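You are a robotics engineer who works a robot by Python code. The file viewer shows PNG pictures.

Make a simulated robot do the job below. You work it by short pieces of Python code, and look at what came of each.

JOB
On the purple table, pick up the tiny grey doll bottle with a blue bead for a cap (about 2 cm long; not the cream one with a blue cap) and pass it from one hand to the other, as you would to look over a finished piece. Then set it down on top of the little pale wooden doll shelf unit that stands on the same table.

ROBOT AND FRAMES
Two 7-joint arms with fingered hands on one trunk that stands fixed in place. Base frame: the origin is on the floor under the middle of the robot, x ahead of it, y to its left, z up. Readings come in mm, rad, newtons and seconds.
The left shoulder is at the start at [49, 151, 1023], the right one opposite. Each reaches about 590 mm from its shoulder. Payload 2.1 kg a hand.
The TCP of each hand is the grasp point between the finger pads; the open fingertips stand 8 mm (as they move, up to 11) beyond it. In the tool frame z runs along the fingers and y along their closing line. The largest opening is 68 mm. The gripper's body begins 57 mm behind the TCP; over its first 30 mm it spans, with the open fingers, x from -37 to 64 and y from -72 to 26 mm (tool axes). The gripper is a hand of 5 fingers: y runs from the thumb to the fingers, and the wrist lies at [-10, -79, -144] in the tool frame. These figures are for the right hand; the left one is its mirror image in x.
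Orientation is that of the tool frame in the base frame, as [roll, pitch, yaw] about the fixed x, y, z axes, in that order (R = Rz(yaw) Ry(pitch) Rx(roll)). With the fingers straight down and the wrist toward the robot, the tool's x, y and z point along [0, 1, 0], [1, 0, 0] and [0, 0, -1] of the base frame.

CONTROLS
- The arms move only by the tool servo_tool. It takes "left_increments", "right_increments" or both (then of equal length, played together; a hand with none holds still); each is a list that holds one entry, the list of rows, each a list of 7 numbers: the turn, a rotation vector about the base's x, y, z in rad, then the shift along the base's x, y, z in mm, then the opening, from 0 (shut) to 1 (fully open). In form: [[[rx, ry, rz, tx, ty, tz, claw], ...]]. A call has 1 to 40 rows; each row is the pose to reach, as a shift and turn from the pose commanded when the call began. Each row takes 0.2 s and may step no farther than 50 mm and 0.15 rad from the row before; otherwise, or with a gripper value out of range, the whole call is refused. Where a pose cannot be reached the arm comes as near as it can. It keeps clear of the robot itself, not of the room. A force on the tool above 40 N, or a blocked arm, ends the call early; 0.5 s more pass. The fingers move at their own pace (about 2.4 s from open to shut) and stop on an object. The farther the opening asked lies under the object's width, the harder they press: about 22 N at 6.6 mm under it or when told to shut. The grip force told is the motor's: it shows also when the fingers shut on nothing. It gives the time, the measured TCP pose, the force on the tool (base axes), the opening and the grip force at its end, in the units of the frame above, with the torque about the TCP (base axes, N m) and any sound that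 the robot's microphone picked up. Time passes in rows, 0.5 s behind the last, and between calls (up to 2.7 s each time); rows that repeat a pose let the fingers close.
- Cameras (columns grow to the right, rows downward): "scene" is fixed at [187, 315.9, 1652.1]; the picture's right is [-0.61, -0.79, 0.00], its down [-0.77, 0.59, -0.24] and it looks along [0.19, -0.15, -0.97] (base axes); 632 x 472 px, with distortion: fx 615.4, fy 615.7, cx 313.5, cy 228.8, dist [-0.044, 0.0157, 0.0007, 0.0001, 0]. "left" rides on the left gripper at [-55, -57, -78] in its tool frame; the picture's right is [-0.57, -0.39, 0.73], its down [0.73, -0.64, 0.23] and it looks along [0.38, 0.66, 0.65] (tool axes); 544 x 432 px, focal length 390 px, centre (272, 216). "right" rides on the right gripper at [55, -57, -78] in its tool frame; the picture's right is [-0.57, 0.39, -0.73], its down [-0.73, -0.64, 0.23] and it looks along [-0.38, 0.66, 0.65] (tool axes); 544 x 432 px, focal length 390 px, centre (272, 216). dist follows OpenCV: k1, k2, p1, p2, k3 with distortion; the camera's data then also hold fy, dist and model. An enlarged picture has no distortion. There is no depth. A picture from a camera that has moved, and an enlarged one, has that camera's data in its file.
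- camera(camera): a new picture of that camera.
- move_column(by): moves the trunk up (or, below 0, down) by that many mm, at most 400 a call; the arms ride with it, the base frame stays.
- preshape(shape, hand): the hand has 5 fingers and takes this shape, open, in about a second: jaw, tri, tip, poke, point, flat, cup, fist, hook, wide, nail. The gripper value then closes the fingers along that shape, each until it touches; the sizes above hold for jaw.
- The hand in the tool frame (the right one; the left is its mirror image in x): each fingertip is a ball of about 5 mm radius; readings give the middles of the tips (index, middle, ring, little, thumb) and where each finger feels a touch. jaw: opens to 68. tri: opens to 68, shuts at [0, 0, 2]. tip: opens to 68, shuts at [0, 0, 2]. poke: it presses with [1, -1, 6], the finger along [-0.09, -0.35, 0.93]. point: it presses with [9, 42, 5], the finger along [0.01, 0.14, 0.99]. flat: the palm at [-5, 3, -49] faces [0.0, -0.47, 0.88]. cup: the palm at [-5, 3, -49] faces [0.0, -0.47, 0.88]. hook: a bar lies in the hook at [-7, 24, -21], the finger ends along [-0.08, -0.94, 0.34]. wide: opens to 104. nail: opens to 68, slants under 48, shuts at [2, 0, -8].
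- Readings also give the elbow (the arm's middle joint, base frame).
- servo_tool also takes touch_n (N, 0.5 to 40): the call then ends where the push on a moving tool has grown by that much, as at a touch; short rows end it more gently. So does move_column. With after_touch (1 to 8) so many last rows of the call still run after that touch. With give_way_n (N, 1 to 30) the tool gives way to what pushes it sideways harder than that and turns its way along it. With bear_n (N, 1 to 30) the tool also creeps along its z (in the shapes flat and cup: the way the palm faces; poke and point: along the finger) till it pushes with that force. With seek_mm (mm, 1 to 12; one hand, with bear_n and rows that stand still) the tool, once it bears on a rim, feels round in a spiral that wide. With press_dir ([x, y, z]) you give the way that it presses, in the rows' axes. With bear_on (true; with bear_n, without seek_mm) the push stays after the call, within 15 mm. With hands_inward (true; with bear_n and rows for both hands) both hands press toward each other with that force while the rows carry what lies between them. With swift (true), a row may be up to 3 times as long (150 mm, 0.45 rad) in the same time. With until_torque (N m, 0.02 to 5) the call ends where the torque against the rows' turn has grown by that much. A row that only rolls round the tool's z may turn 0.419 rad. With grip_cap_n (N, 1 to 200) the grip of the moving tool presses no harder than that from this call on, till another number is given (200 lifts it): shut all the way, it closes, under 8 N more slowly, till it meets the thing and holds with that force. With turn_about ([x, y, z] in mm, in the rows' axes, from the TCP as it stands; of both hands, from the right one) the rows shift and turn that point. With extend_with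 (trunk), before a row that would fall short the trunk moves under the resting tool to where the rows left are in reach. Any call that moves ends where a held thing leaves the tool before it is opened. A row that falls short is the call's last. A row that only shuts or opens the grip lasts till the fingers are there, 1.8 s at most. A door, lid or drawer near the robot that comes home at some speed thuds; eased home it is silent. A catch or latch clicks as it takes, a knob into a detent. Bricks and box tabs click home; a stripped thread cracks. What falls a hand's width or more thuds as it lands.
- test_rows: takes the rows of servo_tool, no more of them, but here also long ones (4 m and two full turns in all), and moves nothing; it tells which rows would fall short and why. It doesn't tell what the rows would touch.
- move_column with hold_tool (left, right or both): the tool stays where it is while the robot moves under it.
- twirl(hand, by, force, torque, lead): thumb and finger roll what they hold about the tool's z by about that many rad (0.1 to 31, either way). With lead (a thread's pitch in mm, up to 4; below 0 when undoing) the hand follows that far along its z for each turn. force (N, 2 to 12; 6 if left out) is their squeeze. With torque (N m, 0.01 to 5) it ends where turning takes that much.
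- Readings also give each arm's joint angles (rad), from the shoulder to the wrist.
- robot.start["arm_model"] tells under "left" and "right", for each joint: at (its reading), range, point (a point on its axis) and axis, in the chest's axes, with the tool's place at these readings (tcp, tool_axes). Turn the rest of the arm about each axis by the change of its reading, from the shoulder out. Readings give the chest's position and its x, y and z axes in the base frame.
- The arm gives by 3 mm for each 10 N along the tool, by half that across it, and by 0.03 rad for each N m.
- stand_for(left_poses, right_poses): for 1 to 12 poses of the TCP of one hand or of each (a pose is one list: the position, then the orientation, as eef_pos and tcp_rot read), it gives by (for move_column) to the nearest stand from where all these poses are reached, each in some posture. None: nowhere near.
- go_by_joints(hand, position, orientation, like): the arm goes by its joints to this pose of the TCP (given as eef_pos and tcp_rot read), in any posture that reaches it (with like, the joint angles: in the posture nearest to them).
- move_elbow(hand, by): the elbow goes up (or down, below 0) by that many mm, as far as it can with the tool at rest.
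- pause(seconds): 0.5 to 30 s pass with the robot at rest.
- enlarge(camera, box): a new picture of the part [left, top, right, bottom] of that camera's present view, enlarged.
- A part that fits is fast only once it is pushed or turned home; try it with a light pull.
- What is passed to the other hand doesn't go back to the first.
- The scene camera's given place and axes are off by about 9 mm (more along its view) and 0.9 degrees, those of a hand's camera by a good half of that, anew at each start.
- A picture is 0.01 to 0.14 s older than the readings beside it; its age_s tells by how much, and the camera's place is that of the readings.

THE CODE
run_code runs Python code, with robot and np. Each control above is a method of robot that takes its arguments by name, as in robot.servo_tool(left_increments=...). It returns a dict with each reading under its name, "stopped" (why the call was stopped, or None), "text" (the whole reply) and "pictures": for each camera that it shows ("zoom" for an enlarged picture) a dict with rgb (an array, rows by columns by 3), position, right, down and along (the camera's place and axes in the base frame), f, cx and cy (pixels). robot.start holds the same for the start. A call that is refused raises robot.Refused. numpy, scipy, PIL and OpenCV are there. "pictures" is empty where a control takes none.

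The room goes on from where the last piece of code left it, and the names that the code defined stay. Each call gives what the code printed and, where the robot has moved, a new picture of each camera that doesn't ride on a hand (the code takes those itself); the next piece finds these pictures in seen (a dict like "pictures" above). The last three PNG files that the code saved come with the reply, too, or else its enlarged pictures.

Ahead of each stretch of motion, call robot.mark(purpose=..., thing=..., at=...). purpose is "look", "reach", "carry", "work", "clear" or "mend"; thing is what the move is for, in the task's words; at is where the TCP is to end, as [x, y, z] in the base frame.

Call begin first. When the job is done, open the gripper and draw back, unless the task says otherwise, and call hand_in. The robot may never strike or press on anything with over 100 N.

Request:
begin()

```text
The code runs in /workdir/runs/start0.
time_s: 0.0
left_eef_pos: [235.0, 342.7, 1045.3]
left_tcp_rot: [-3.139, 0.001, 1.571]
left_wrist_force: [0.0, 0.2, 0.0]
left_torque: [-0.02, -0.01, 0.0]
left_grip_width: 67.7
left_grip_force: 0.2
left_shape: jaw
left_fingertips: [[-4.3, 38.3, 1.9], [6.6, 39.1, 2.8], [18.1, 39.3, -0.6], [28.2, 36.7, -11.7], [0.1, -39.1, 1.1]]
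left_joint angles: [-0.29, 1.435, 1.45, 1.934, 1.646, -1.951, 0.244]
left_elbow: [47.3, 373.3, 1020.9]
right_eef_pos: [366.8, 18.2, 1046.7]
right_tcp_rot: [-3.139, 0.002, 1.573]
right_wrist_force: [1.0, -0.5, 0.5]
right_torque: [-0.03, 0.02, -0.02]
right_grip_width: 67.7
right_grip_force: 0.1
right_shape: jaw
right_fingertips: [[4.2, 37.6, 2.6], [-7.3, 38.6, 3.6], [-17.5, 39.3, 0.6], [-27.8, 36.7, -11.9], [-0.6, -38.6, 0.8]]
right_joint angles: [2.032, 0.216, -1.192, 1.606, -1.881, 1.873, -1.861]
right_elbow: [249.2, -174.9, 1102.8]
trunk travel left (down, up): [-264.0, 640.0]
chest position: [32.9, 3.5, 1024.8]
chest axes: [[0.9914, 0.0001, -0.1312], [-0.0004, 1.0, -0.0021], [0.1312, 0.0021, 0.9914]]
at 0 s; pictures: scene
```

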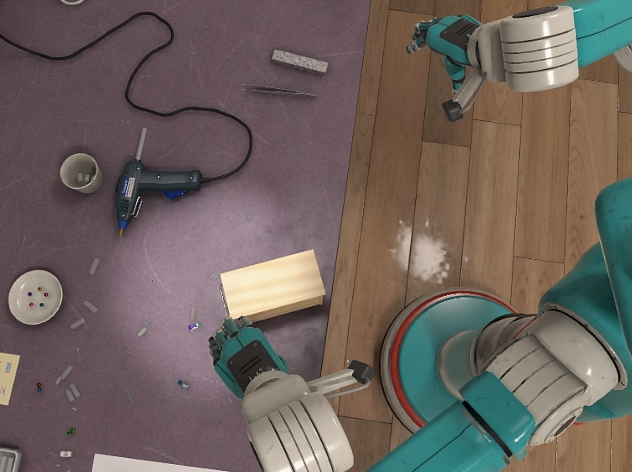

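```python
from PIL import Image
import cv2
print(robot.start.keys())
print({k:v for k,v in robot.start['pictures']['scene'].items() if k!='rgb'})
print(robot.start['arm_model'])
z1=robot.enlarge(camera='scene',box=[120,280,240,420])
z2=robot.enlarge(camera='scene',box=[0,330,160,472])
z3=robot.enlarge(camera='scene',box=[200,230,350,350])
```

```text
dict_keys(['stopped', 'text', 'time_s', 'left_eef_pos', 'left_tcp_rot', 'left_wrist_force', 'left_torque', 'left_grip_width', 'left_grip_force', 'left_shape', 'left_fingertips', 'left_joint angles', 'left_elbow', 'right_eef_pos', 'right_tcp_rot', 'right_wrist_force', 'right_torque', 'right_grip_width', 'right_grip_force', 'right_shape', 'right_fingertips', 'right_joint angles', 'right_elbow', 'trunk travel left (down, up)', 'chest position', 'chest axes', 'pictures', 'arm_model'])
{'position': array([ 187. ,  315.9, 1652.1]), 'right': array([-0.6075, -0.7943,  0.    ]), 'down': array([-0.7712,  0.5899, -0.2393]), 'along': array([ 0.19  , -0.1454, -0.971 ]), 'f': 615.4, 'cx': 313.5, 'cy': 228.8, 'fy': 615.7, 'dist': array([-0.044 ,  0.0157,  0.0007,  0.0001,  0.    ]), 'model': 'radial', 'age_s': 0.133}
{'left': {'at': [-0.28903, 1.43501, 1.45072, 1.93365, 1.64515, -1.95093, 0.24417], 'range': [[-1.15192, 2.96706], [-0.40143, 2.56563], [-2.56563, 2.56563], [0.03491, 2.51327], [-2.86234, 2.86234], [-2.00713, 2.00713], [-3.00197, 3.00197]], 'point': [[16.1, 89.5, 0.1], [16.1, 148.7, 0.2], [13.6, 213.7, -8.2], [17.6, 368.5, -4.6], [44.7, 378.5, 58.4], [96.8, 347.3, 181.3], [135.5, 347.5, 142.2]], 'axis': [[0.0003, -1.0, -0.0021], [0.9596, 0.0008, -0.2814], [0.0384, -0.9911, 0.1278], [0.9193, -0.0151, -0.3933], [-0.3798, 0.2278, -0.8966], [-0.1712, -0.9698, -0.1739], [-0.7033, -0.0034, 0.7109]], 'slides': [False, False, False, False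, False, False, False], 'tcp': [194.6, 338.0, 49.3], 'tool_axes': [[-0.0008, 1.0, 0.004], [0.991, 0.0002, 0.1338], [0.1338, 0.004, -0.991]]}, 'right': {'at': [2.03087, 0.21694, -1.19276, 1.6057, -1.88216, 1.87309, -1.86035], 'range': [[-1.15192, 2.96706], [-0.40143, 2.56563], [-2.56563, 2.56563], [0.03491, 2.51327], [-2.86234, 2.86234], [-2.00713, 2.00713], [-3.00197, 3.00197]], 'point': [[16.1, -93.8, -0.3], [16.1, -153.0, -0.4], [73.4, -167.1, 28.2], [207.2, -177.1, 105.6], [228.3, -122.9, 143.2], [226.0, 2.4, 198.9], [264.6, 2.6, 159.8]], 'axis': [[0.0003, -1.0, -0.0021], [0.4475, 0.002, -0.8943], [0.8734, -0.2159, 0.4365], [-0.4868, -0.3623, 0.7948], [-0.0169, 0.9137, 0.4061], [-0.6821, 0.2864, -0.6728], [0.7029, 0.0033, -0.7112]], 'slides': [False, False, False, False, False, False, False], 'tcp': [323.7, 12.8, 66.9], 'tool_axes': [[-0.0017, 1.0, 0.003], [0.9911, 0.0013, 0.1334], [0.1333, 0.0032, -0.9911]]}}
at 0 s; pictures: 002_zoom.png, 003_zoom.png, 004_zoom.png
```

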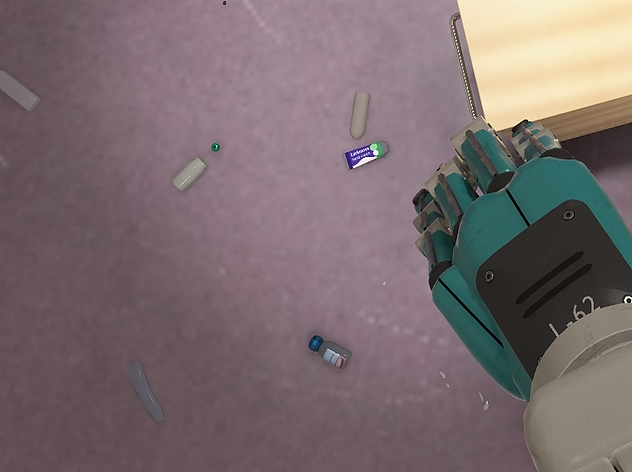

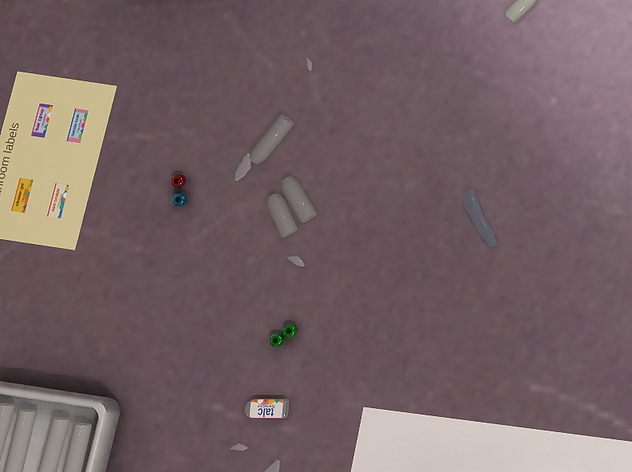

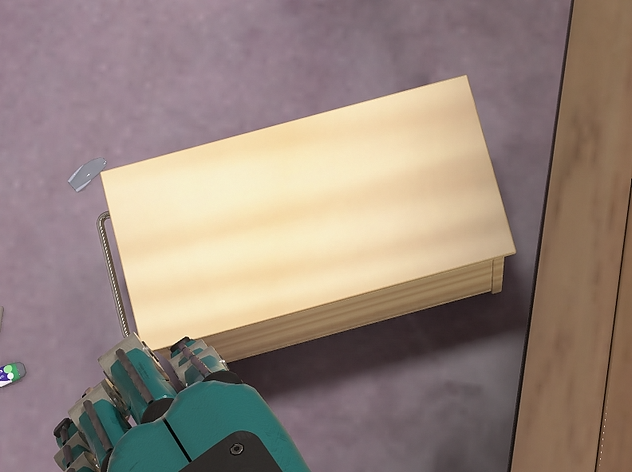

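```python
z4=robot.enlarge(camera='scene',box=[163,369,203,399])
pl=robot.camera(camera='left'); pr=robot.camera(camera='right')
def save(p,name): Image.fromarray(np.asarray(p['rgb']).astype(np.uint8)).save(name)
L0=pl['pictures']['left']; R0=pr['pictures']['right']
save(z4['pictures']['zoom'],'z4.png'); save(L0,'l0.png'); save(R0,'r0.png')
for p in (z4['pictures']['zoom'],L0,R0): print({k:v for k,v in p.items() if k!='rgb'})
```

```text
{'position': array([ 187. ,  315.9, 1652.1]), 'right': array([-0.6075, -0.7943,  0.    ]), 'down': array([-0.7712,  0.5899, -0.2393]), 'along': array([ 0.19  , -0.1454, -0.971 ]), 'f': 9354.4, 'cx': 2308.9, 'cy': -2132.3, 'age_s': 0.133}
{'position': array([ 179.9,  286.7, 1123.7]), 'right': array([-0.3878, -0.5653, -0.728 ]), 'down': array([-0.6406,  0.7331, -0.2281]), 'along': array([ 0.6627,  0.3779, -0.6466]), 'f': 390.0, 'cx': 272.0, 'cy': 216.0, 'age_s': 0.123}
{'position': array([ 307.8,   71.5, 1125.5]), 'right': array([ 0.3895, -0.5642,  0.728 ]), 'down': array([-0.6391, -0.7347, -0.2275]), 'along': array([ 0.6632, -0.3767, -0.6468]), 'f': 390.0, 'cx': 272.0, 'cy': 216.0, 'age_s': 0.138}
at 0 s; pictures: z4.png, l0.png, r0.png
```

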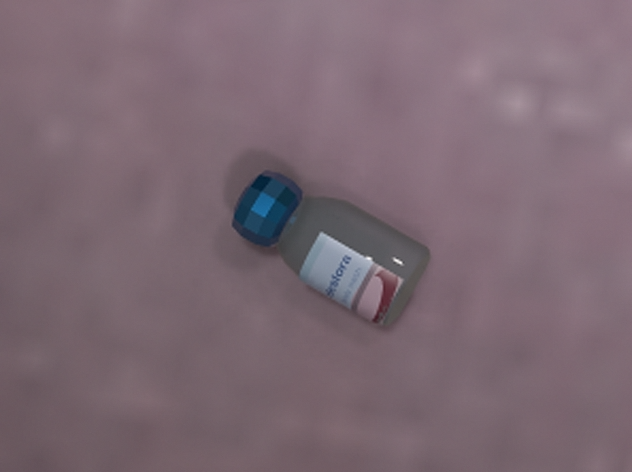

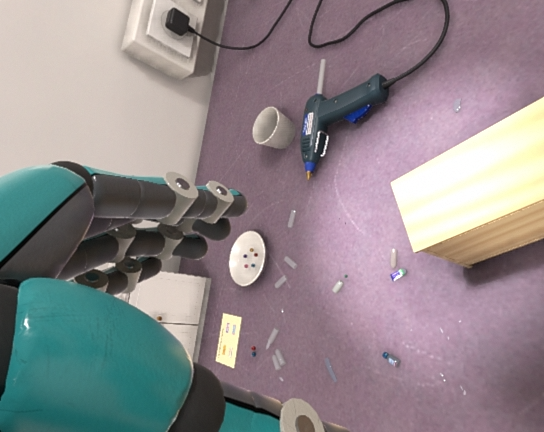

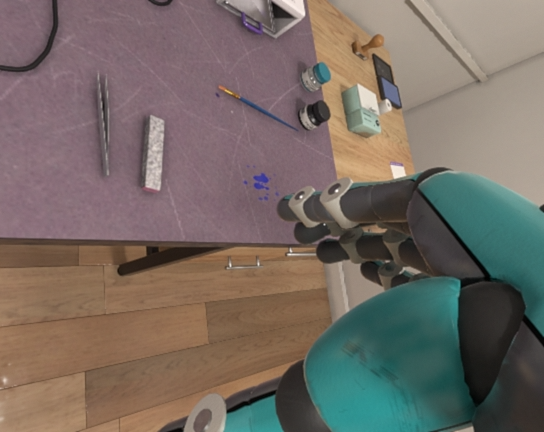

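```python
a=robot.enlarge(camera='left',box=[355,330,435,394])['pictures']['zoom']
b=robot.enlarge(camera='left',box=[364,140,544,300])['pictures']['zoom']
c=robot.enlarge(camera='left',box=[210,200,430,390])['pictures']['zoom']
save(a,'a.png');save(b,'b.png');save(c,'c.png')
for p in (a,b,c): print({k:v for k,v in p.items() if k!='rgb'},p['rgb'].shape)
La,Lb,Lc=a,b,c
```

```text
{'position': array([ 179.9,  286.7, 1123.7]), 'right': array([-0.3878, -0.5653, -0.728 ]), 'down': array([-0.6406,  0.7331, -0.2281]), 'along': array([ 0.6627,  0.3779, -0.6466]), 'f': 2632.5, 'cx': -558.2, 'cy': -769.5, 'age_s': 0.123} (432, 544, 3)
{'position': array([ 179.9,  286.7, 1123.7]), 'right': array([-0.3878, -0.5653, -0.728 ]), 'down': array([-0.6406,  0.7331, -0.2281]), 'along': array([ 0.6627,  0.3779, -0.6466]), 'f': 1053.0, 'cx': -190.4, 'cy': 205.2, 'age_s': 0.123} (432, 544, 3)
{'position': array([ 179.9,  286.7, 1123.7]), 'right': array([-0.3878, -0.5653, -0.728 ]), 'down': array([-0.6406,  0.7331, -0.2281]), 'along': array([ 0.6627,  0.3779, -0.6466]), 'f': 886.7, 'cx': 162.9, 'cy': 36.4, 'age_s': 0.123} (432, 544, 3)
at 0 s; pictures: a.png, b.png, c.png
```

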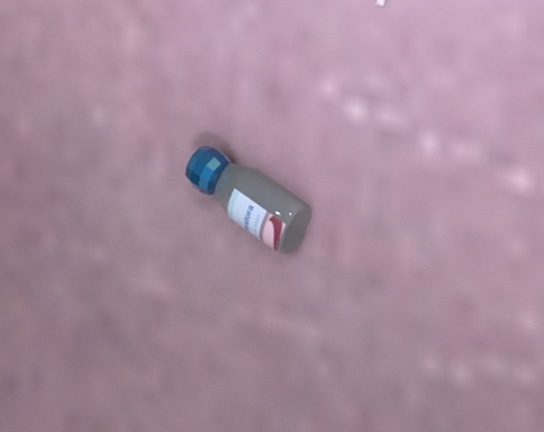

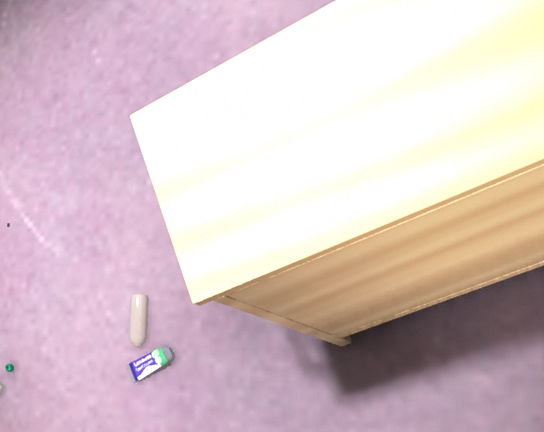

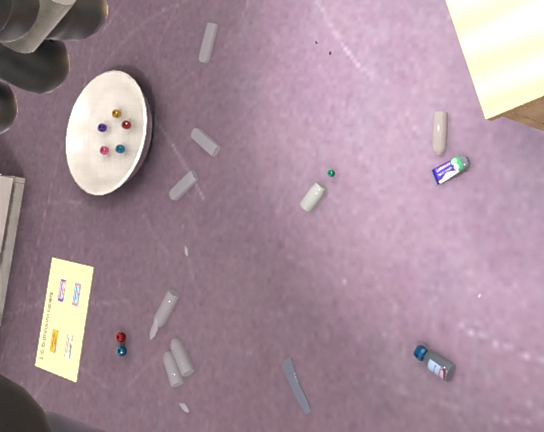

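```python
from scipy.spatial.transform import Rotation as Rot
np.set_printoptions(precision=3,suppress=True)
def ray(p,u,v):
    if 'dist' in p and p['dist'] is not None:
        K=np.array([[p['f'],0,p['cx']],[0,p['fy'],p['cy']],[0,0,1.]])
        x,y=cv2.undistortPoints(np.array([[[u,v]]],float),K,np.array(p['dist'],float))[0,0]
    else:
        x=(u-p['cx'])/p['f']; y=(v-p['cy'])/p['f']
    d=np.array(p['along'])+x*np.array(p['right'])+y*np.array(p['down'])
    return np.array(p['position'],float),d/np.linalg.norm(d)
def tri(*rs):
    A=np.zeros((3,3));b=np.zeros(3)
    for o,d in rs:
        M=np.eye(3)-np.outer(d,d);A+=M;b+=M@o
    X=np.linalg.solve(A,b)
    return X,[round(float(np.linalg.norm(np.cross(X-o,d))),2) for o,d in rs]
def onz(r,z):
    o,d=r; return o+d*(z-o[2])/d[2]
def proj(p,X):
    d=np.array(X)-p['position']; z=d@p['along']
    return np.array([p['cx']+p['f']*(d@p['right'])/z,p['cy']+p['f']*(d@p['down'])/z])
Z1,Z2,Z3,Z4=[z['pictures']['zoom'] for z in (z1,z2,z3,z4)]
S0=robot.start['pictures']['scene']
print('cap',tri(ray(Z4,267,208),ray(La,206,169)))
print('base',tri(ray(Z4,408,288),ray(La,295,229)))
print('greenbead',tri(ray(Z1,215.5,147),ray(Lc,331.5,173)))
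print('red bead',tri(ray(Z2,178,180),ray(Lc,121,337)))
print('speck',tri(ray(Z1,224.5,3),ray(Lc,330,53)))
print('white speck',tri(ray(Z1,384,283),ray(Lc,479.5,295.5)))
print('shelf far-right corner',tri(ray(Z3,101,172),ray(Lb,130.5,116.5)))
print('nozzle',tri(ray(S0,120.5,239),ray(L0,310,181)))
print('tweezer end',tri(ray(S0,317,95),ray(R0,107,176)))
print('tweezer tip',tri(ray(S0,242,88),ray(R0,98,72)))
```

```text
cap (array([298.771, 464.815, 773.137]), [1.44, 1.44])
base (array([285.246, 458.787, 772.433]), [1.43, 1.43])
greenbead (array([391.921, 453.724, 767.928]), [0.98, 0.98])
red bead (array([418.688, 626.814, 765.966]), [2.25, 2.25])
speck (array([441.176, 416.424, 766.753]), [0.69, 0.69])
white speck (array([301.546, 428.946, 770.39 ]), [0.91, 0.91])
shelf far-right corner (array([368.516, 331.283, 856.41 ]), [0.74, 0.74])
nozzle (array([518.905, 416.751, 776.457]), [2.22, 2.22])
tweezer end (array([530.628,  46.147, 759.164]), [1.11, 1.11])
tweezer tip (array([615.901, 132.176, 750.974]), [1.97, 1.97])
at 0 s; pictures: none, as the robot has not moved
```

```python
for nm,(u,v) in dict(A=(101,172),B=(467,75),C=(515,253)).items(): print(nm,onz(ray(Z3,u,v),856))
print('D',onz(ray(Lb,194,303),856))
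print('rail',onz(ray(Z3,98,218),830),onz(ray(Z3,127,335),830))
print('foot',onz(ray(Lb,343,346),768),onz(ray(Z3,502,291),768))
h1=robot.enlarge(camera='scene',box=[395,0,595,130])['pictures']['zoom']
h2=robot.enlarge(camera='scene',box=[190,305,400,472])['pictures']['zoom']
h3=robot.enlarge(camera='scene',box=[395,5,505,100])['pictures']['zoom']
```

```text
A [368.842 330.586 856.   ]
B [320.982 213.658 856.   ]
C [263.602 237.57  856.   ]
D [312.277 355.414 856.   ]
rail [362.393 341.106 830.   ] [323.857 356.384 830.   ]
foot [309.343 351.173 768.   ] [263.921 241.212 768.   ]
at 0 s; pictures: 011_zoom.png, 012_zoom.png, 013_zoom.png
```

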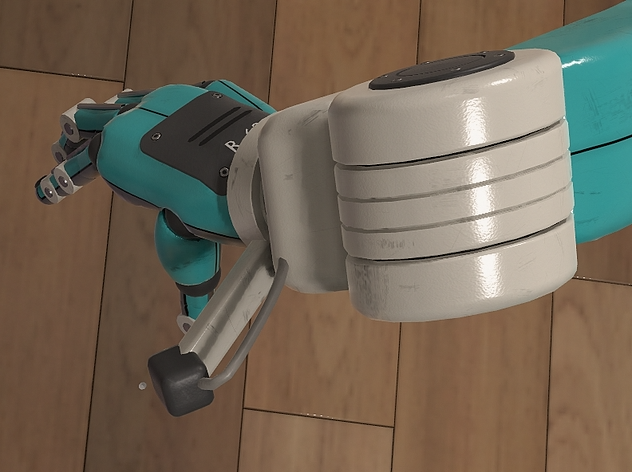

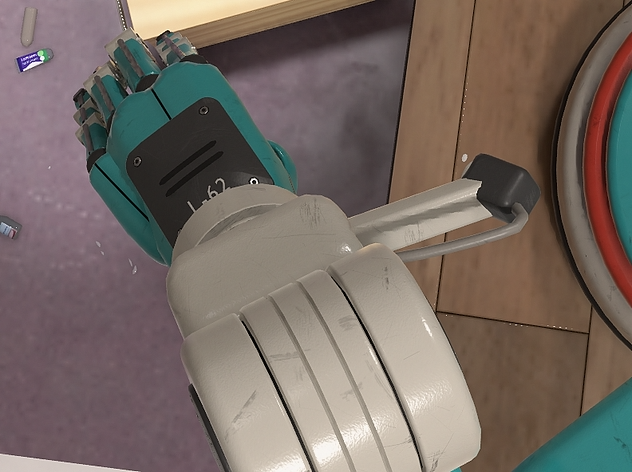

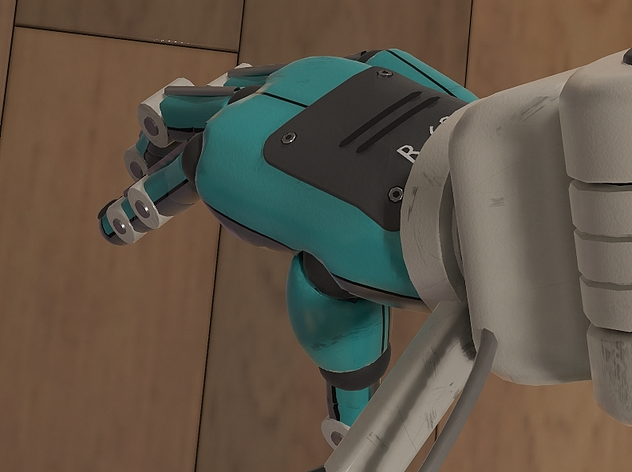

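```python
from scipy.optimize import least_squares
AM=robot.start['arm_model']
ST=robot.start
def Rm(rpy): return Rot.from_euler('xyz',rpy).as_matrix()
def chest(st): return np.array(st['chest position']),np.array(st['chest axes']).T
def fk(h,q,st=None,full=False):
    st=st or ST
    m=AM[h]; R=np.eye(3); t=np.zeros(3); pts=[]
    for i in range(7):
        p=np.array(m['point'][i]); a=np.array(m['axis'][i]); a=a/np.linalg.norm(a)
        pts.append(R@p+t)
        Ri=Rot.from_rotvec(a*(q[i]-m['at'][i])).as_matrix(); ti=p-Ri@p
        t=R@ti+t; R=R@Ri
    c,C=chest(st)
    P=c+C@(R@np.array(m['tcp'])+t); T=C@R@np.array(m['tool_axes']).T
    if full: return P,T,[c+C@p for p in pts]
    return P,T
for h in ('left','right'):
    P,T,pts=fk(h,ST[h+'_joint angles'],full=True); print(h,P,ST[h+'_eef_pos'],Rot.from_matrix(T).as_euler('xyz')); print(np.array(pts))
def ik(h,P,T,q0,w=0.3):
    rg=np.array(AM[h]['range']); q0=np.clip(q0,rg[:,0]+.031,rg[:,1]-.031)
    def f(q):
        p,t=fk(h,q); return np.r_[p-P,200*Rot.from_matrix(t@T.T).as_rotvec(),w*(q-q0)]
    s=least_squares(f,q0,bounds=(rg[:,0]+.03,rg[:,1]-.03))
    return s.x,np.linalg.norm(s.fun[:6]),np.min(np.r_[s.x-rg[:,0],rg[:,1]-s.x])
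def Tdown(yawdeg):
    a=np.radians(yawdeg); y=np.array([np.cos(a),np.sin(a),0]); z=np.array([0,0,-1.]); return np.c_[np.cross(y,z),y,z]
print('table edge',onz(ray(S0,370,0),765),onz(ray(Z3,512,472),765),onz(ray(R0,0,241),765),onz(ray(R0,300,246),765))
for p,(c1,c2) in ((Z4,((267,208),(408,288))),(La,((206,169),(295,229)))):
    u,v=onz(ray(p,*c1),772),onz(ray(p,*c2),772); d=u-v; print(u,v,np.linalg.norm(d),np.degrees(np.arctan2(d[1],d[0])))
for yaw in (114,-66,24):
    q,e,m=ik('left',np.array([290,461,765.]),Tdown(yaw),np.array(ST['left_joint angles'])); print(yaw,q,e,m); print(np.array(fk('left',q,full=True)[2][3:]))
```

```text
left [ 232.166  341.456 1047.091] [235.0, 342.7, 1045.3] [ 3.141 -0.002  1.57 ]
[[  48.839   93.002 1022.599]
 [  48.828  152.202 1022.574]
 [  45.214  217.184 1014.44 ]
 [  49.607  371.992 1017.144]
 [  84.837  382.103 1075.97 ]
 [ 152.811  351.119 1190.921]
 [ 185.963  351.202 1147.015]]
right [ 362.165   16.881 1049.005] [366.8, 18.2, 1046.7] [ 3.139 -0.001  1.575]
[[  48.86   -90.299 1022.587]
 [  48.87  -149.499 1022.612]
 [ 109.424 -163.473 1043.551]
 [ 252.167 -173.159 1102.933]
 [ 277.873 -118.852 1137.378]
 [ 282.599    6.556 1192.68 ]
 [ 315.753    6.758 1148.864]]
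table edge [ 612.165 -126.475  765.   ] [210.317 277.902 765.   ] [415.902  62.156 765.   ] [ 685.952 -207.532  765.   ]
[297.702 465.787 772.   ] [284.061 459.587 772.   ] 14.983934148272118 24.44117793562603
[300.377 464.618 772.   ] [286.613 458.273 772.   ] 15.155718006994741 24.751169272526283
114 [ 0.483  0.806  0.083  1.256  0.058 -1.795  1.564] 0.0026785449516331756 0.2118909497177377
[[124.467 311.359 891.093]
 [183.901 346.299 883.993]
 [313.173 384.555 908.867]
 [299.707 414.818 864.939]]
-66 [ 1.004  1.01   0.04   0.242  1.076 -1.699 -2.137] 26.23668455931929 0.20659075670685512
[[153.593 337.716 968.276]
 [176.    395.694 937.614]
 [250.472 509.121 918.102]
 [266.179 482.502 872.59 ]]
24 [-0.151  0.944  0.547  1.445  0.947 -1.023  0.001] 0.0011621925776563492 0.9837082170550939
[[ 37.301 336.871 903.808]
 [ 88.914 382.362 895.431]
 [213.569 437.804 908.87 ]
 [243.817 451.29  864.939]]
at 0 s; pictures: none, as the robot has not moved
```

```python
robot.mark(purpose='reach',thing='tiny grey doll bottle with a blue bead cap',at=[290,461,770])
r=robot.preshape(shape='nail',hand='left')
r=robot.preshape(shape='tip',hand='right')
print(r['text']); ST=r
def cam(c): return robot.camera(camera=c)['pictures'][c]
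def zoom(c,box): return robot.enlarge(camera=c,box=[int(round(x)) for x in box])['pictures']['zoom']
L1=cam('left');R1=cam('right');h3=zoom('scene',[395,5,505,100])
save(L1,'a.png');save(R1,'b.png');save(h3,'c.png')
```

```text
time_s: 1.8
left_eef_pos: [235.2, 342.3, 1045.5]
left_tcp_rot: [-3.139, 0.003, 1.571]
left_wrist_force: [-0.1, 0.6, 0.2]
left_torque: [-0.04, 0.0, -0.02]
left_grip_width: 67.6
left_grip_force: 0.0
left_shape: nail
left_fingertips: [[-0.2, 38.4, 0.5], [5.7, -3.6, -31.2], [16.3, -5.0, -36.1], [24.1, -6.6, -40.4], [0.4, -38.8, -0.8]]
left_joint angles: [-0.29, 1.436, 1.45, 1.934, 1.646, -1.951, 0.246]
left_elbow: [49.3, 371.3, 1016.8]
right_eef_pos: [366.9, 16.6, 1046.7]
right_tcp_rot: [-3.139, 0.002, 1.573]
right_wrist_force: [0.8, 0.9, 0.5]
right_torque: [-0.01, 0.03, -0.04]
right_grip_width: 65.4
right_grip_force: 0.0
right_shape: tip
right_fingertips: [[-0.2, 37.8, 1.8], [-6.3, -2.1, -26.8], [-17.2, -4.7, -35.4], [-24.2, -6.2, -35.5], [-0.6, -38.6, 0.8]]
right_joint angles: [2.03, 0.218, -1.194, 1.606, -1.883, 1.873, -1.861]
right_elbow: [253.7, -177.2, 1104.2]
trunk travel left (down, up): [-264.0, 640.0]
chest position: [32.8, 3.5, 1024.8]
chest axes: [[0.9914, -0.0003, -0.1312], [0.0, 1.0, -0.0021], [0.1312, 0.0021, 0.9914]]
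at 2 s; pictures: scene, a.png, b.png, c.png
```

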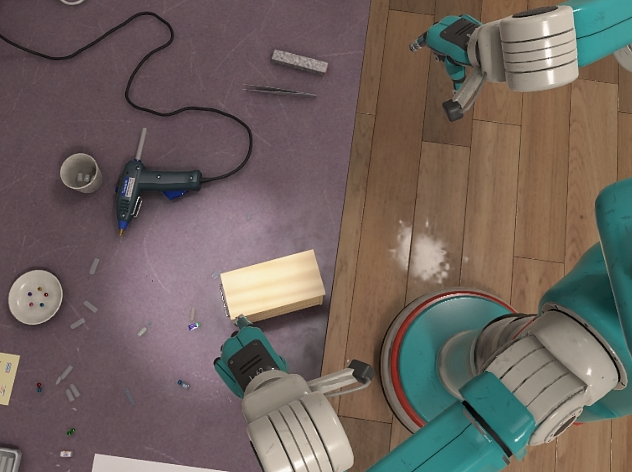

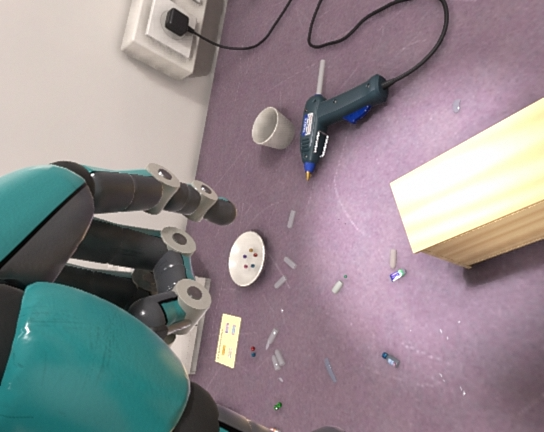

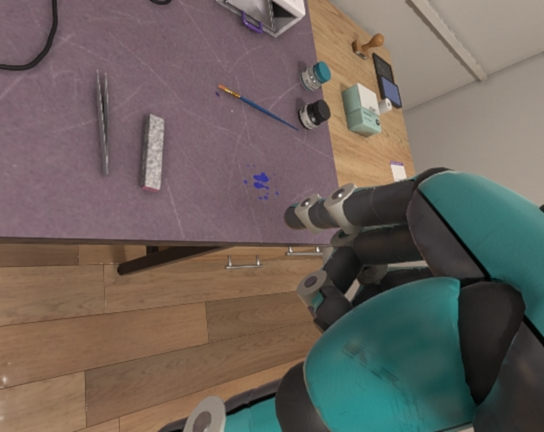

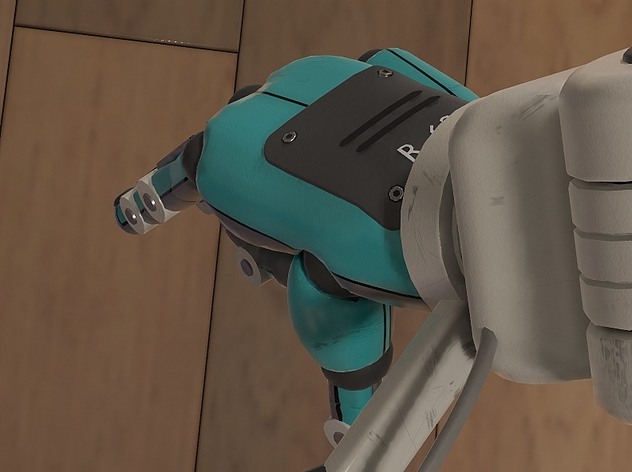

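```python
def pose(h,st=None):
    st=st or ST
    return np.array(st[h+'_eef_pos'],float),Rm(st[h+'_tcp_rot'])
CMD={h:list(pose(h))+[1.0] for h in ('left','right')}
def ease(n):
    t=np.arange(1,n+1)/n; return 0.5*t+0.5*(0.5-0.5*np.cos(np.pi*t))
def mkrows(h,P,T,g,n,via=None,gfrac=0.8):
    P0,T0,g0=CMD[h]; rv=Rot.from_matrix(T@T0.T).as_rotvec(); rows=[]
    P=np.array(P,float)
    for s in ease(n):
        if via is None: p=P0+(P-P0)*s
        else: p=(1-s)**2*P0+2*s*(1-s)*np.array(via,float)+s*s*P
        rows.append([float(x) for x in np.r_[rv*s,p-P0,g0+(g-g0)*min(1,s/gfrac)]])
    return rows
def play(left=None,right=None,**kw):
    global ST
    a={}
    if left is not None: a['left_increments']=[left]
    if right is not None: a['right_increments']=[right]
    r=robot.servo_tool(**a,**kw); ST=r
    for h,rows in (('left',left),('right',right)):
        if rows is None: continue
        if r['stopped'] or 'bear_n' in kw:
            CMD[h]=list(pose(h))+[rows[-1][6]]
        else:
            e=np.array(rows[-1]); CMD[h]=[CMD[h][0]+e[3:6],Rot.from_rotvec(e[:3]).as_matrix()@CMD[h][1],e[6]]
    return r
Tg=Tdown(114.5)
rows=mkrows('left',[290,461,812],Tg,0.30,18,via=[285,455,930])
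t=robot.test_rows(left_increments=[rows]); print(t['text'])
```

```text
every row is in reach
left fingertips at the last pose, as now bent (base frame): [[274.0, 494.0, 813.0], [285.0, 455.0, 844.0], [276.0, 448.0, 849.0], [270.0, 444.0, 853.0], [306.0, 424.0, 814.0]]
at 2 s; pictures: scene
```

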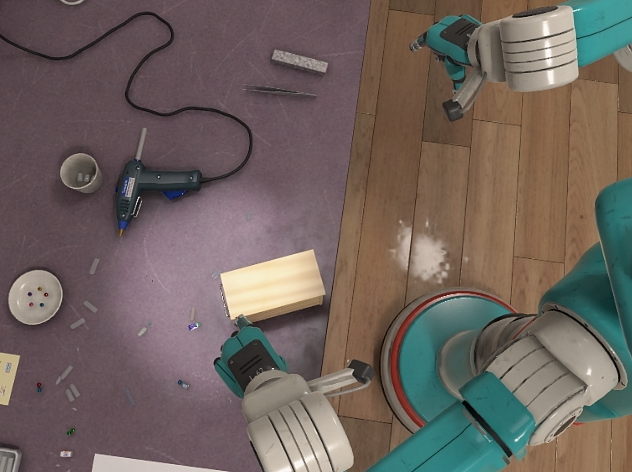

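```python
r=play(left=rows); print(r['text'])
L2=cam('left'); save(L2,'a.png')
c=proj(L2,[291,461,772]); print(c)
L2z=zoom('left',[c[0]-80,c[1]-64,c[0]+80,c[1]+64]); save(L2z,'b.png')
```

```text
time_s: 6.6
left_eef_pos: [290.8, 460.2, 812.9]
left_tcp_rot: [3.139, -0.001, -2.715]
left_wrist_force: [-0.9, 0.0, 0.2]
left_torque: [0.01, 0.02, 0.03]
left_grip_width: 18.3
left_grip_force: 0.1
left_shape: nail
left_fingertips: [[-1.3, 15.2, -6.7], [5.7, -3.6, -31.2], [16.3, -5.0, -36.1], [23.7, -6.1, -40.5], [-1.0, -15.0, -7.9]]
left_joint angles: [-0.915, 1.88, 0.546, 1.393, 1.244, -1.422, 2.173]
left_elbow: [125.4, 355.7, 1044.8]
right_eef_pos: [366.5, 17.0, 1047.2]
right_tcp_rot: [-3.139, 0.002, 1.573]
right_wrist_force: [-0.4, -0.1, -0.5]
right_torque: [-0.01, -0.03, 0.03]
right_grip_width: 65.2
right_grip_force: 0.1
right_shape: tip
right_fingertips: [[-0.2, 37.8, 1.8], [-5.9, -3.3, -30.8], [-16.0, -3.2, -35.6], [-23.9, -4.7, -41.3], [-0.6, -38.6, 0.8]]
right_joint angles: [2.032, 0.218, -1.192, 1.609, -1.88, 1.876, -1.857]
right_elbow: [250.0, -177.0, 1106.7]
left joints allow a turn about the tool's z of: [2.269, -0.524]
trunk travel left (down, up): [-264.0, 640.0]
chest position: [33.7, 2.8, 1024.8]
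chest axes: [[0.9913, -0.0003, -0.1317], [0.0, 1.0, -0.0022], [0.1317, 0.0022, 0.9913]]
[368.895 305.192]
at 7 s; pictures: scene, a.png, b.png
```

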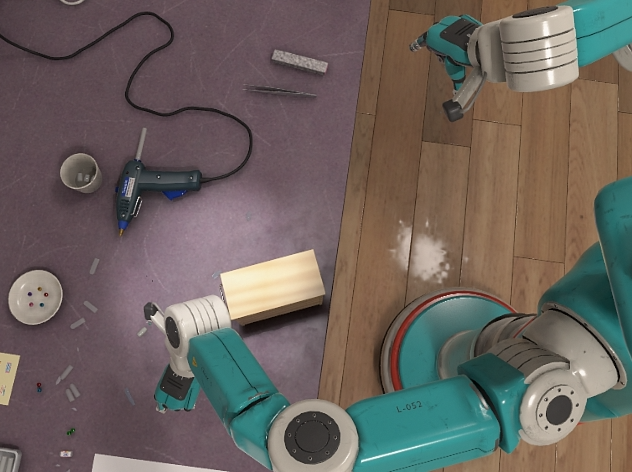

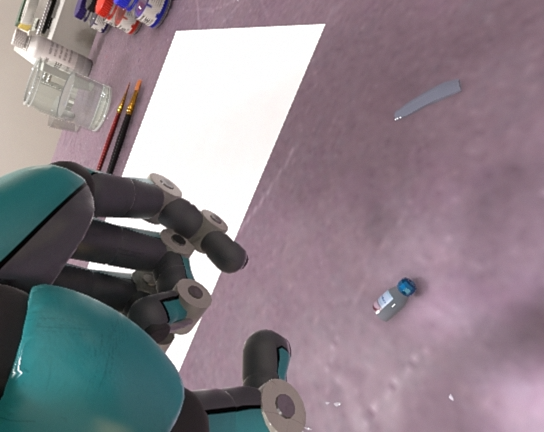

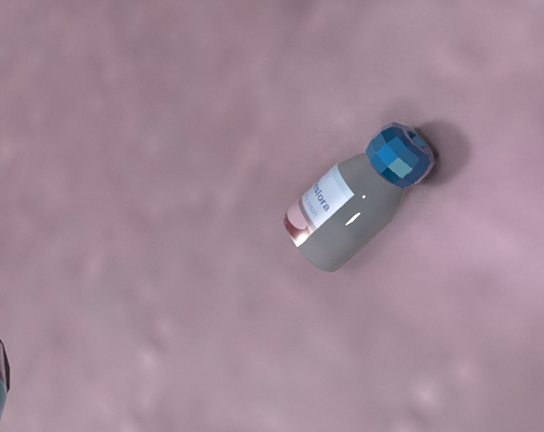

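```python
ST2=ST
L2f=zoom('left',[170,225,350,385])
def overlay(p,h,st,name,extra=()):
    im=np.ascontiguousarray(np.asarray(p['rgb']).astype(np.uint8)).copy()
    im=(255*(im/255.)**0.7).astype(np.uint8)
    for hh in (h if isinstance(h,(list,tuple)) else [h]):
        P,T=pose(hh,st)
        for i in (0,4):
            X=P+T@np.array(st[hh+'_fingertips'][i]); c=proj(p,X); rr=5*p['f']/((X-p['position'])@p['along'])
            cv2.circle(im,(int(c[0]*16),int(c[1]*16)),int(rr*16),(255,255,0) if hh=='left' else (0,255,0),1,cv2.LINE_AA,4); print(hh,i,c,rr)
    for X in extra:
        c=proj(p,X); cv2.circle(im,(int(c[0]*16),int(c[1]*16)),40,(255,0,0),-1,cv2.LINE_AA,4)
    Image.fromarray(im).resize((im.shape[1]*2,im.shape[0]*2),Image.LANCZOS).save(name)
overlay(L2f,'left',ST,'a.png')
L2g=zoom('left',[364,60,484,156]); save(L2g,'b.png')
L2h=zoom('left',[310,260,530,432]); save(L2h,'c.png')
print({k:v for k,v in L2f.items() if k!='rgb'})
for i in range(4):
    q=robot.camera(camera='left'); print(q.keys()); print(q.get('left_fingertips'))
```

```text
left 0 [247.37   69.192] 46.04426991542163
left 4 [354.342 306.785] 56.21974101212468
{'position': array([364.8, 431.5, 891.1]), 'right': array([ 0.674, -0.116, -0.73 ]), 'down': array([-0.402, -0.886, -0.231]), 'along': array([-0.619,  0.449, -0.644]), 'f': 1053.0, 'cx': 304.4, 'cy': -24.3, 'age_s': 0.125}
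dict_keys(['stopped', 'text', 'taken', 'pictures'])
None
dict_keys(['stopped', 'text', 'taken', 'pictures'])
None
dict_keys(['stopped', 'text', 'taken', 'pictures'])
None
dict_keys(['stopped', 'text', 'taken', 'pictures'])
None
at 7 s; pictures: a.png, b.png, c.png
```

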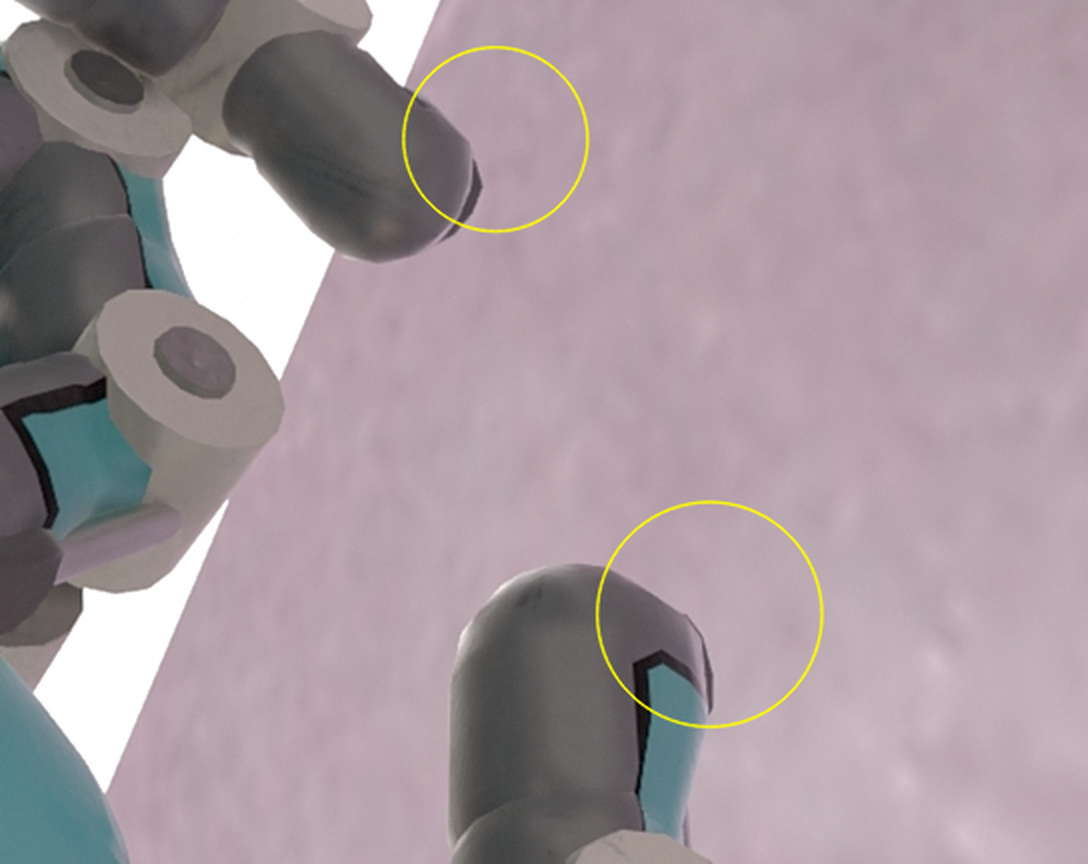

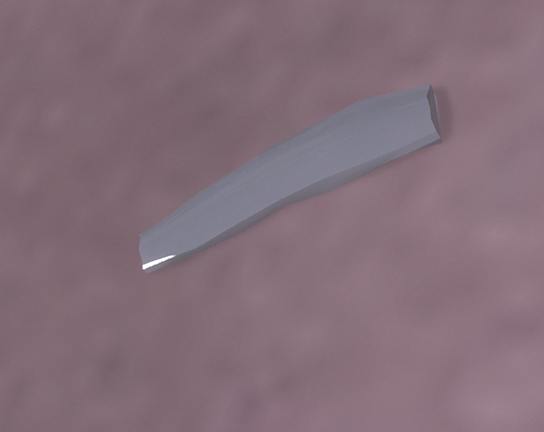

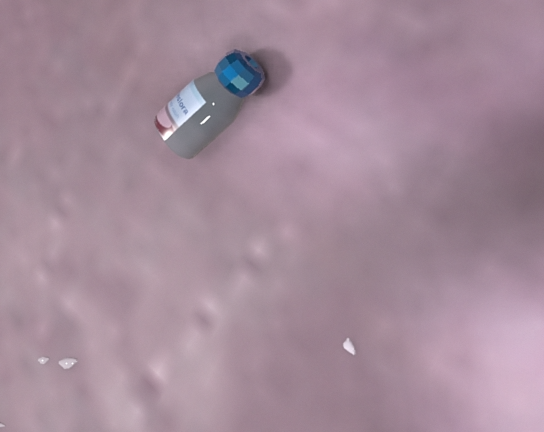

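```python
def corr(p,x):
    q={k:v for k,v in p.items()}
    B=np.c_[p['right'],p['down'],p['along']]
    U,_,Vt=np.linalg.svd(B); B=U@Vt
    q['position']=np.array(p['position'])+B@x[:3]
    B2=B@Rot.from_rotvec(x[3:6]).as_matrix()
    q['right'],q['down'],q['along']=B2.T
    return q
def angres(p,uv,X):
    o,d=ray(p,*uv); e=(X-o); n=np.linalg.norm(e); e=e/n-d
    return np.array([e@p['right'],e@p['down']])*n,n
ST0=robot.start
ST1={'left_eef_pos':[235.2,342.3,1045.5],'left_tcp_rot':[-3.139,0.003,1.571],'right_eef_pos':[366.9,16.6,1046.7],'right_tcp_rot':[-3.139,0.002,1.573]}
NOM={'left':(np.array([-55,-57,-78.]),np.c_[[-0.5653,-0.3878,0.728],[0.7331,-0.6406,0.2281],[0.3779,0.6627,0.6466]])}
def W(h,st,v): P,T=pose(h,st); return P+T@np.array(v,float)
for p,h,st in ((L0,'left',ST0),(L1,'left',ST1),(L2,'left',ST2),(R0,'right',ST0),(R1,'right',ST1)):
    P,T=pose(h,st); print(T.T@(p['position']-P),T.T@p['right'],T.T@p['down'],T.T@p['along'])
known=[('l',L2f,(190,85),W('left',ST2,[-1.3,15.2,-6.7]),.5),('l',L2f,(284,341),W('left',ST2,[-1,-15,-7.9]),.7),
 ('l',L1,(222,212),W('left',ST1,[-0.2,38.4,0.5]),.7),('l',L0,(233,204),W('left',ST0,[-4.3,38.3,1.9]),.7),
 ('r',R1,(298,216),W('right',ST1,[-0.2,37.8,1.8]),.7),('r',R0,(290,208),W('right',ST0,[4.2,37.6,2.6]),.7)]
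pts={'cap':(4,[('s',Z4,(267,208)),('l',La,(206,169)),('l',L2z,(400,155))]),
'speck':(.3,[('s',Z1,(384,283)),('l',Lc,(479.5,295.5)),('l',L2h,(348.5,346))]),
's1':(.7,[('s',Z1,(161,420)),('l',Lc,(308,413)),('l',L2g,(142,254))]),
's2':(.7,[('s',Z1,(135,363)),('l',Lc,(286,360)),('l',L2g,(435,113))]),
'paper':(.2,[('s',Z2,(364,407)),('l',L2,(325,24))]),
'green':(1.7,[('s',Z1,(215.5,147)),('l',Lc,(331.5,173))]),
'red':(3,[('s',Z2,(178,180)),('l',Lc,(121,337))]),
'sp2':(.5,[('s',Z1,(224.5,3)),('l',Lc,(330,53))]),
'A':(None,[('s',Z3,(101,172)),('l',Lb,(130.5,116.5))]),
'tw':(1,[('s',S0,(317,95)),('r',R0,(107,176))]),
}
names=list(pts)
X0=np.array([tri(*[ray(p,*uv) for _,p,uv in pts[n][1]])[0] for n in names])
def unpack(x): return {'l':x[0:6],'r':x[6:12],'s':x[12:18]},x[18],x[19:].reshape(-1,3)
def res(x):
    C,zt,X=unpack(x); r=[]
    for k,s in (('l',.6),('r',.6),('s',1)): r+=list(C[k][:3]/(6*s))+list(C[k][3:]/(0.01*s))
    for k,p,uv,Xk,s in known: r+=list(angres(corr(p,C[k]),uv,Xk)[0]/s)
    for n,Xn in zip(names,X):
        hgt,obs=pts[n]
        if hgt is not None: r.append((Xn[2]-zt-hgt)/.5)
        for k,p,uv in obs:
            e,d=angres(corr(p,C[k]),uv,Xn); r+=list(e/np.hypot(.25,1.0*d/p['f']))
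    return np.array(r)
s=least_squares(res,np.r_[np.zeros(18),767,X0.ravel()],x_scale='jac'); CC,ZT,XX=unpack(s.x)
cov=np.linalg.inv(s.jac.T@s.jac); sd=np.sqrt(np.diag(cov))
print(CC,ZT,sd[:22]); print(dict(zip(names,XX))); print(s.fun)
```

```text
[-56.067 -55.314 -78.201] [-0.564 -0.386  0.73 ] [ 0.733 -0.64   0.229] [0.378 0.664 0.645]
[-56.224 -55.314 -78.189] [-0.564 -0.387  0.73 ] [ 0.734 -0.64   0.228] [0.379 0.664 0.645]
[-55.415 -56.544 -78.402] [-0.566 -0.387  0.728] [ 0.733 -0.641  0.23 ] [0.377 0.663 0.646]
[ 53.272 -59.087 -78.754] [-0.567  0.386 -0.728] [-0.733 -0.64   0.231] [-0.377  0.664  0.646]
[ 54.473 -58.883 -78.357] [-0.566  0.387 -0.728] [-0.733 -0.641  0.229] [-0.378  0.663  0.646]
{'l': array([ 5.889, -1.568,  4.454, -0.007, -0.   , -0.006]), 'r': array([ 0.147, -4.123,  0.326, -0.003,  0.001, -0.003]), 's': array([-3.929,  1.988,  8.83 ,  0.003,  0.001, -0.   ])} 751.0164166360161 [0.502 0.527 1.014 0.003 0.003 0.003 0.916 0.885 3.273 0.005 0.005 0.006
 4.534 4.174 3.295 0.005 0.005 0.004 1.054 0.623 0.469 1.032]
{'cap': array([303.108, 467.69 , 754.863]), 'speck': array([306.154, 431.428, 751.368]), 's1': array([316.76 , 537.023, 751.908]), 's2': array([343.012, 533.262, 751.805]), 'paper': array([295.496, 616.687, 751.18 ]), 'green': array([396.978, 455.879, 752.643]), 'red': array([421.763, 629.438, 753.931]), 'sp2': array([447.058, 418.212, 751.5  ]), 'A': array([374.114, 331.735, 842.051]), 'tw': array([536.18 ,  47.155, 752.05 ])}
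[ 1.636 -0.435  1.237 -1.21  -0.032 -0.923  0.041 -1.145  0.091 -0.46
  0.201 -0.465 -0.655  0.331  1.472  0.319  0.092 -0.023 -0.362 -1.107
  0.18  -0.846  0.477  1.318  0.161  1.344  0.799  0.385 -0.834 -0.911
 -0.306 -0.001 -0.456  0.122  0.057 -0.441 -0.238  0.104  0.287  0.455
 -0.364  0.112  0.355  0.181  0.383  0.125  0.424  0.169  0.128  0.348
 -0.067  0.176 -0.602  0.06   0.873 -0.287 -0.135 -0.046 -0.072 -0.147
 -0.124 -0.196  0.164 -0.148  0.372 -0.103 -0.469  0.118 -0.17   0.31
 -0.086 -0.487  0.089 -0.033  0.203 -0.267 -0.194  0.321 -0.269  0.385
  0.194 -0.415  0.066 -0.702  0.133  0.111  0.508]
at 7 s; pictures: none, as the robot has not moved
```

```python
def ortho(B): U,_,Vt=np.linalg.svd(B); return U@Vt
NOM={'left':(np.array([-55,-57,-78.]),ortho(np.c_[[-0.566,-0.387,0.728],[0.733,-0.640,0.230],[0.378,0.663,0.646]])),
     'right':(np.array([55,-57,-78.]),ortho(np.c_[[-0.566,0.387,-0.728],[-0.733,-0.640,0.230],[-0.378,0.663,0.646]]))}
def toolc(h,p):
    B=ortho(np.c_[p['right'],p['down'],p['along']]); T=B@NOM[h][1].T
    return np.array(p['position'])-T@NOM[h][0],T
def Wc(h,p,v): P,T=toolc(h,p); return P+T@np.array(v,float)
known=[('l',L2f,(190,85),Wc('left',L2,[-1.3,15.2,-6.7]),.5),('l',L2f,(284,341),Wc('left',L2,[-1,-15,-7.9]),.7),
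 ('l',L1,(222,212),Wc('left',L1,[-0.2,38.4,0.5]),.7),('l',L0,(233,204),Wc('left',L0,[-4.3,38.3,1.9]),.7),
 ('r',R1,(298,216),Wc('right',R1,[-0.2,37.8,1.8]),.7),('r',R0,(290,208),Wc('right',R0,[4.2,37.6,2.6]),.7)]
s=least_squares(res,s.x,x_scale='jac'); CC,ZT,XX=unpack(s.x)
print(CC,ZT); print(dict(zip(names,XX))); print(s.cost)
print(toolc('left',L2)[0],ST2['left_eef_pos'])
cap=XX[0]
for k,p,uv in (('s',Z4,(408,288)),('l',La,(295,229))):
    b=onz(ray(corr(p,CC[k]),*uv),ZT+4); d=cap-b; print(b,np.linalg.norm(d),np.degrees(np.arctan2(d[1],d[0])))
Zc=corr(Z4,CC['s'])
ax=np.array([np.cos(np.radians(24.5)),np.sin(np.radians(24.5)),0]); b0=onz(ray(Zc,408,288),ZT+4)
for uv in ((430,250),(385,326),(338,199),(298,279),(303,202),(280,247),(272,170),(240,232),(243,193)):
    d=onz(ray(Zc,*uv),ZT+4)-b0; print(uv,round(d@ax,1),round(np.cross(ax,d)[2],1))
ZS=XX[names.index('A')][2]
SH=[onz(ray(corr(Z3,CC['s']),*uv),ZS) for uv in ((101,172),(467,75),(515,253))]+[onz(ray(corr(Lb,CC['l']),194,303),ZS)]
print(np.array(SH))
q,e,m=ik('left',b0+ax*5-[0,0,7],Tg,np.array(ST['left_joint angles'])); print(q,e,m,np.array(fk('left',q,full=True)[2][3:]))
```

```text
{'l': array([ 5.972, -2.762,  3.064, -0.007, -0.002, -0.001]), 'r': array([ 0.463, -2.221,  0.978, -0.002,  0.002, -0.002]), 's': array([-2.133,  0.115,  5.5  ,  0.002, -0.   ,  0.003])} 751.3422268429507
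{'cap': array([303.689, 468.197, 755.176]), 'speck': array([306.627, 431.714, 751.682]), 's1': array([317.642, 537.87 , 752.245]), 's2': array([344.027, 534.001, 752.119]), 'paper': array([296.52 , 617.959, 751.511]), 'green': array([397.889, 456.041, 752.963]), 'red': array([423.448, 630.51 , 754.304]), 'sp2': array([448.007, 418.063, 751.813]), 'A': array([374.617, 331.168, 842.294]), 'tw': array([535.679,  45.43 , 752.367])}
6.942681634853029
[290.999 460.776 813.291] [290.8, 460.2, 812.9]
[289.723 462.005 755.342] 15.278788755982108 23.910909172489212
[289.524 461.431 755.342] 15.699295685010837 25.531831216114785
(430, 250) -0.1 -3.9
(385, 326) 0.1 3.9
(338, 199) 9.8 -3.8
(298, 279) 9.4 4.1
(303, 202) 12.5 -2.1
(280, 247) 12.3 2.4
(272, 170) 16.5 -3.2
(240, 232) 16.3 3.0
(243, 193) 17.8 -0.2
[[374.661 331.038 842.294]
 [325.898 212.99  842.294]
 [267.956 237.351 842.294]
 [316.605 354.995 842.294]]
[-1.122  2.302  0.     1.198  1.798 -0.836  2.239] 4.686456931028791 0.030000000000055982 [[ 196.083  314.046 1044.406]
 [ 241.974  349.116 1006.098]
 [ 313.864  386.339  895.469]
 [ 300.753  416.529  851.388]]
at 7 s; pictures: none, as the robot has not moved
```

```python
b0=np.array([289.6,461.8,755.3])
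tgt=b0+ax*3.3; tgt[2]=754.5
d=tgt-toolc('left',L2)[0]; P=CMD['left'][0]+d
rows=mkrows('left',P,Tg,0.30,8,via=P+[0,0,28])
t=robot.test_rows(left_increments=[rows]); print(t['text'])
if 'every row is in reach' in t['text']:
    robot.mark(purpose='reach',thing='tiny grey doll bottle with a blue bead cap',at=[292,463,749])
    r=play(left=rows); print(r['text'])
    L3=cam('left'); ST3=ST; print(toolc('left',L3)[0],tgt)
    L3z=zoom('left',[195,230,365,380]); save(L3z,'a.png'); save(L3,'b.png')
    overlay(corr(L3z,CC['l']),'left',ST,'c.png',extra=[b0,cap])
```

```text
every row is in reach
left fingertips at the last pose, as now bent (base frame): [[286.0, 476.0, 761.0], [287.0, 457.0, 785.0], [278.0, 451.0, 790.0], [272.0, 447.0, 795.0], [298.0, 449.0, 762.0]]
time_s: 8.5
left_eef_pos: [290.0, 462.6, 754.8]
left_tcp_rot: [3.14, -0.005, -2.713]
left_wrist_force: [0.0, -0.4, -0.5]
left_torque: [0.02, 0.01, -0.01]
left_grip_width: 18.3
left_grip_force: 0.2
left_shape: nail
left_fingertips: [[-1.3, 15.2, -6.7], [5.7, -3.6, -31.2], [16.3, -5.0, -36.1], [23.7, -6.1, -40.5], [-1.0, -15.0, -7.9]]
left_joint angles: [-1.138, 2.107, 0.318, 1.225, 1.494, -1.063, 2.264]
left_elbow: [169.6, 335.7, 1035.2]
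right_eef_pos: [366.8, 17.0, 1047.1]
right_tcp_rot: [-3.137, 0.002, 1.573]
right_wrist_force: [-0.2, -0.6, 0.2]
right_torque: [0.0, 0.04, -0.01]
right_grip_width: 65.1
right_grip_force: 0.0
right_shape: tip
right_fingertips: [[-0.2, 37.8, 1.8], [-5.9, -3.3, -30.8], [-16.0, -3.2, -35.6], [-23.9, -4.7, -41.3], [-0.6, -38.6, 0.8]]
right_joint angles: [2.032, 0.216, -1.192, 1.609, -1.88, 1.876, -1.857]
right_elbow: [250.0, -177.0, 1106.7]
left joints allow a turn about the tool's z of: [2.269, 0.0]
trunk travel left (down, up): [-264.0, 640.0]
chest position: [34.1, 2.7, 1024.7]
chest axes: [[0.9912, -0.0003, -0.1322], [0.0, 1.0, -0.002], [0.1322, 0.002, 0.9912]]
[292.217 462.655 753.971] [292.603 463.168 754.5  ]
left 0 [106.015  81.461] 50.081745950933325
left 4 [203.351 347.306] 61.356978905245576
at 9 s; pictures: scene, a.png, b.png, c.png
```

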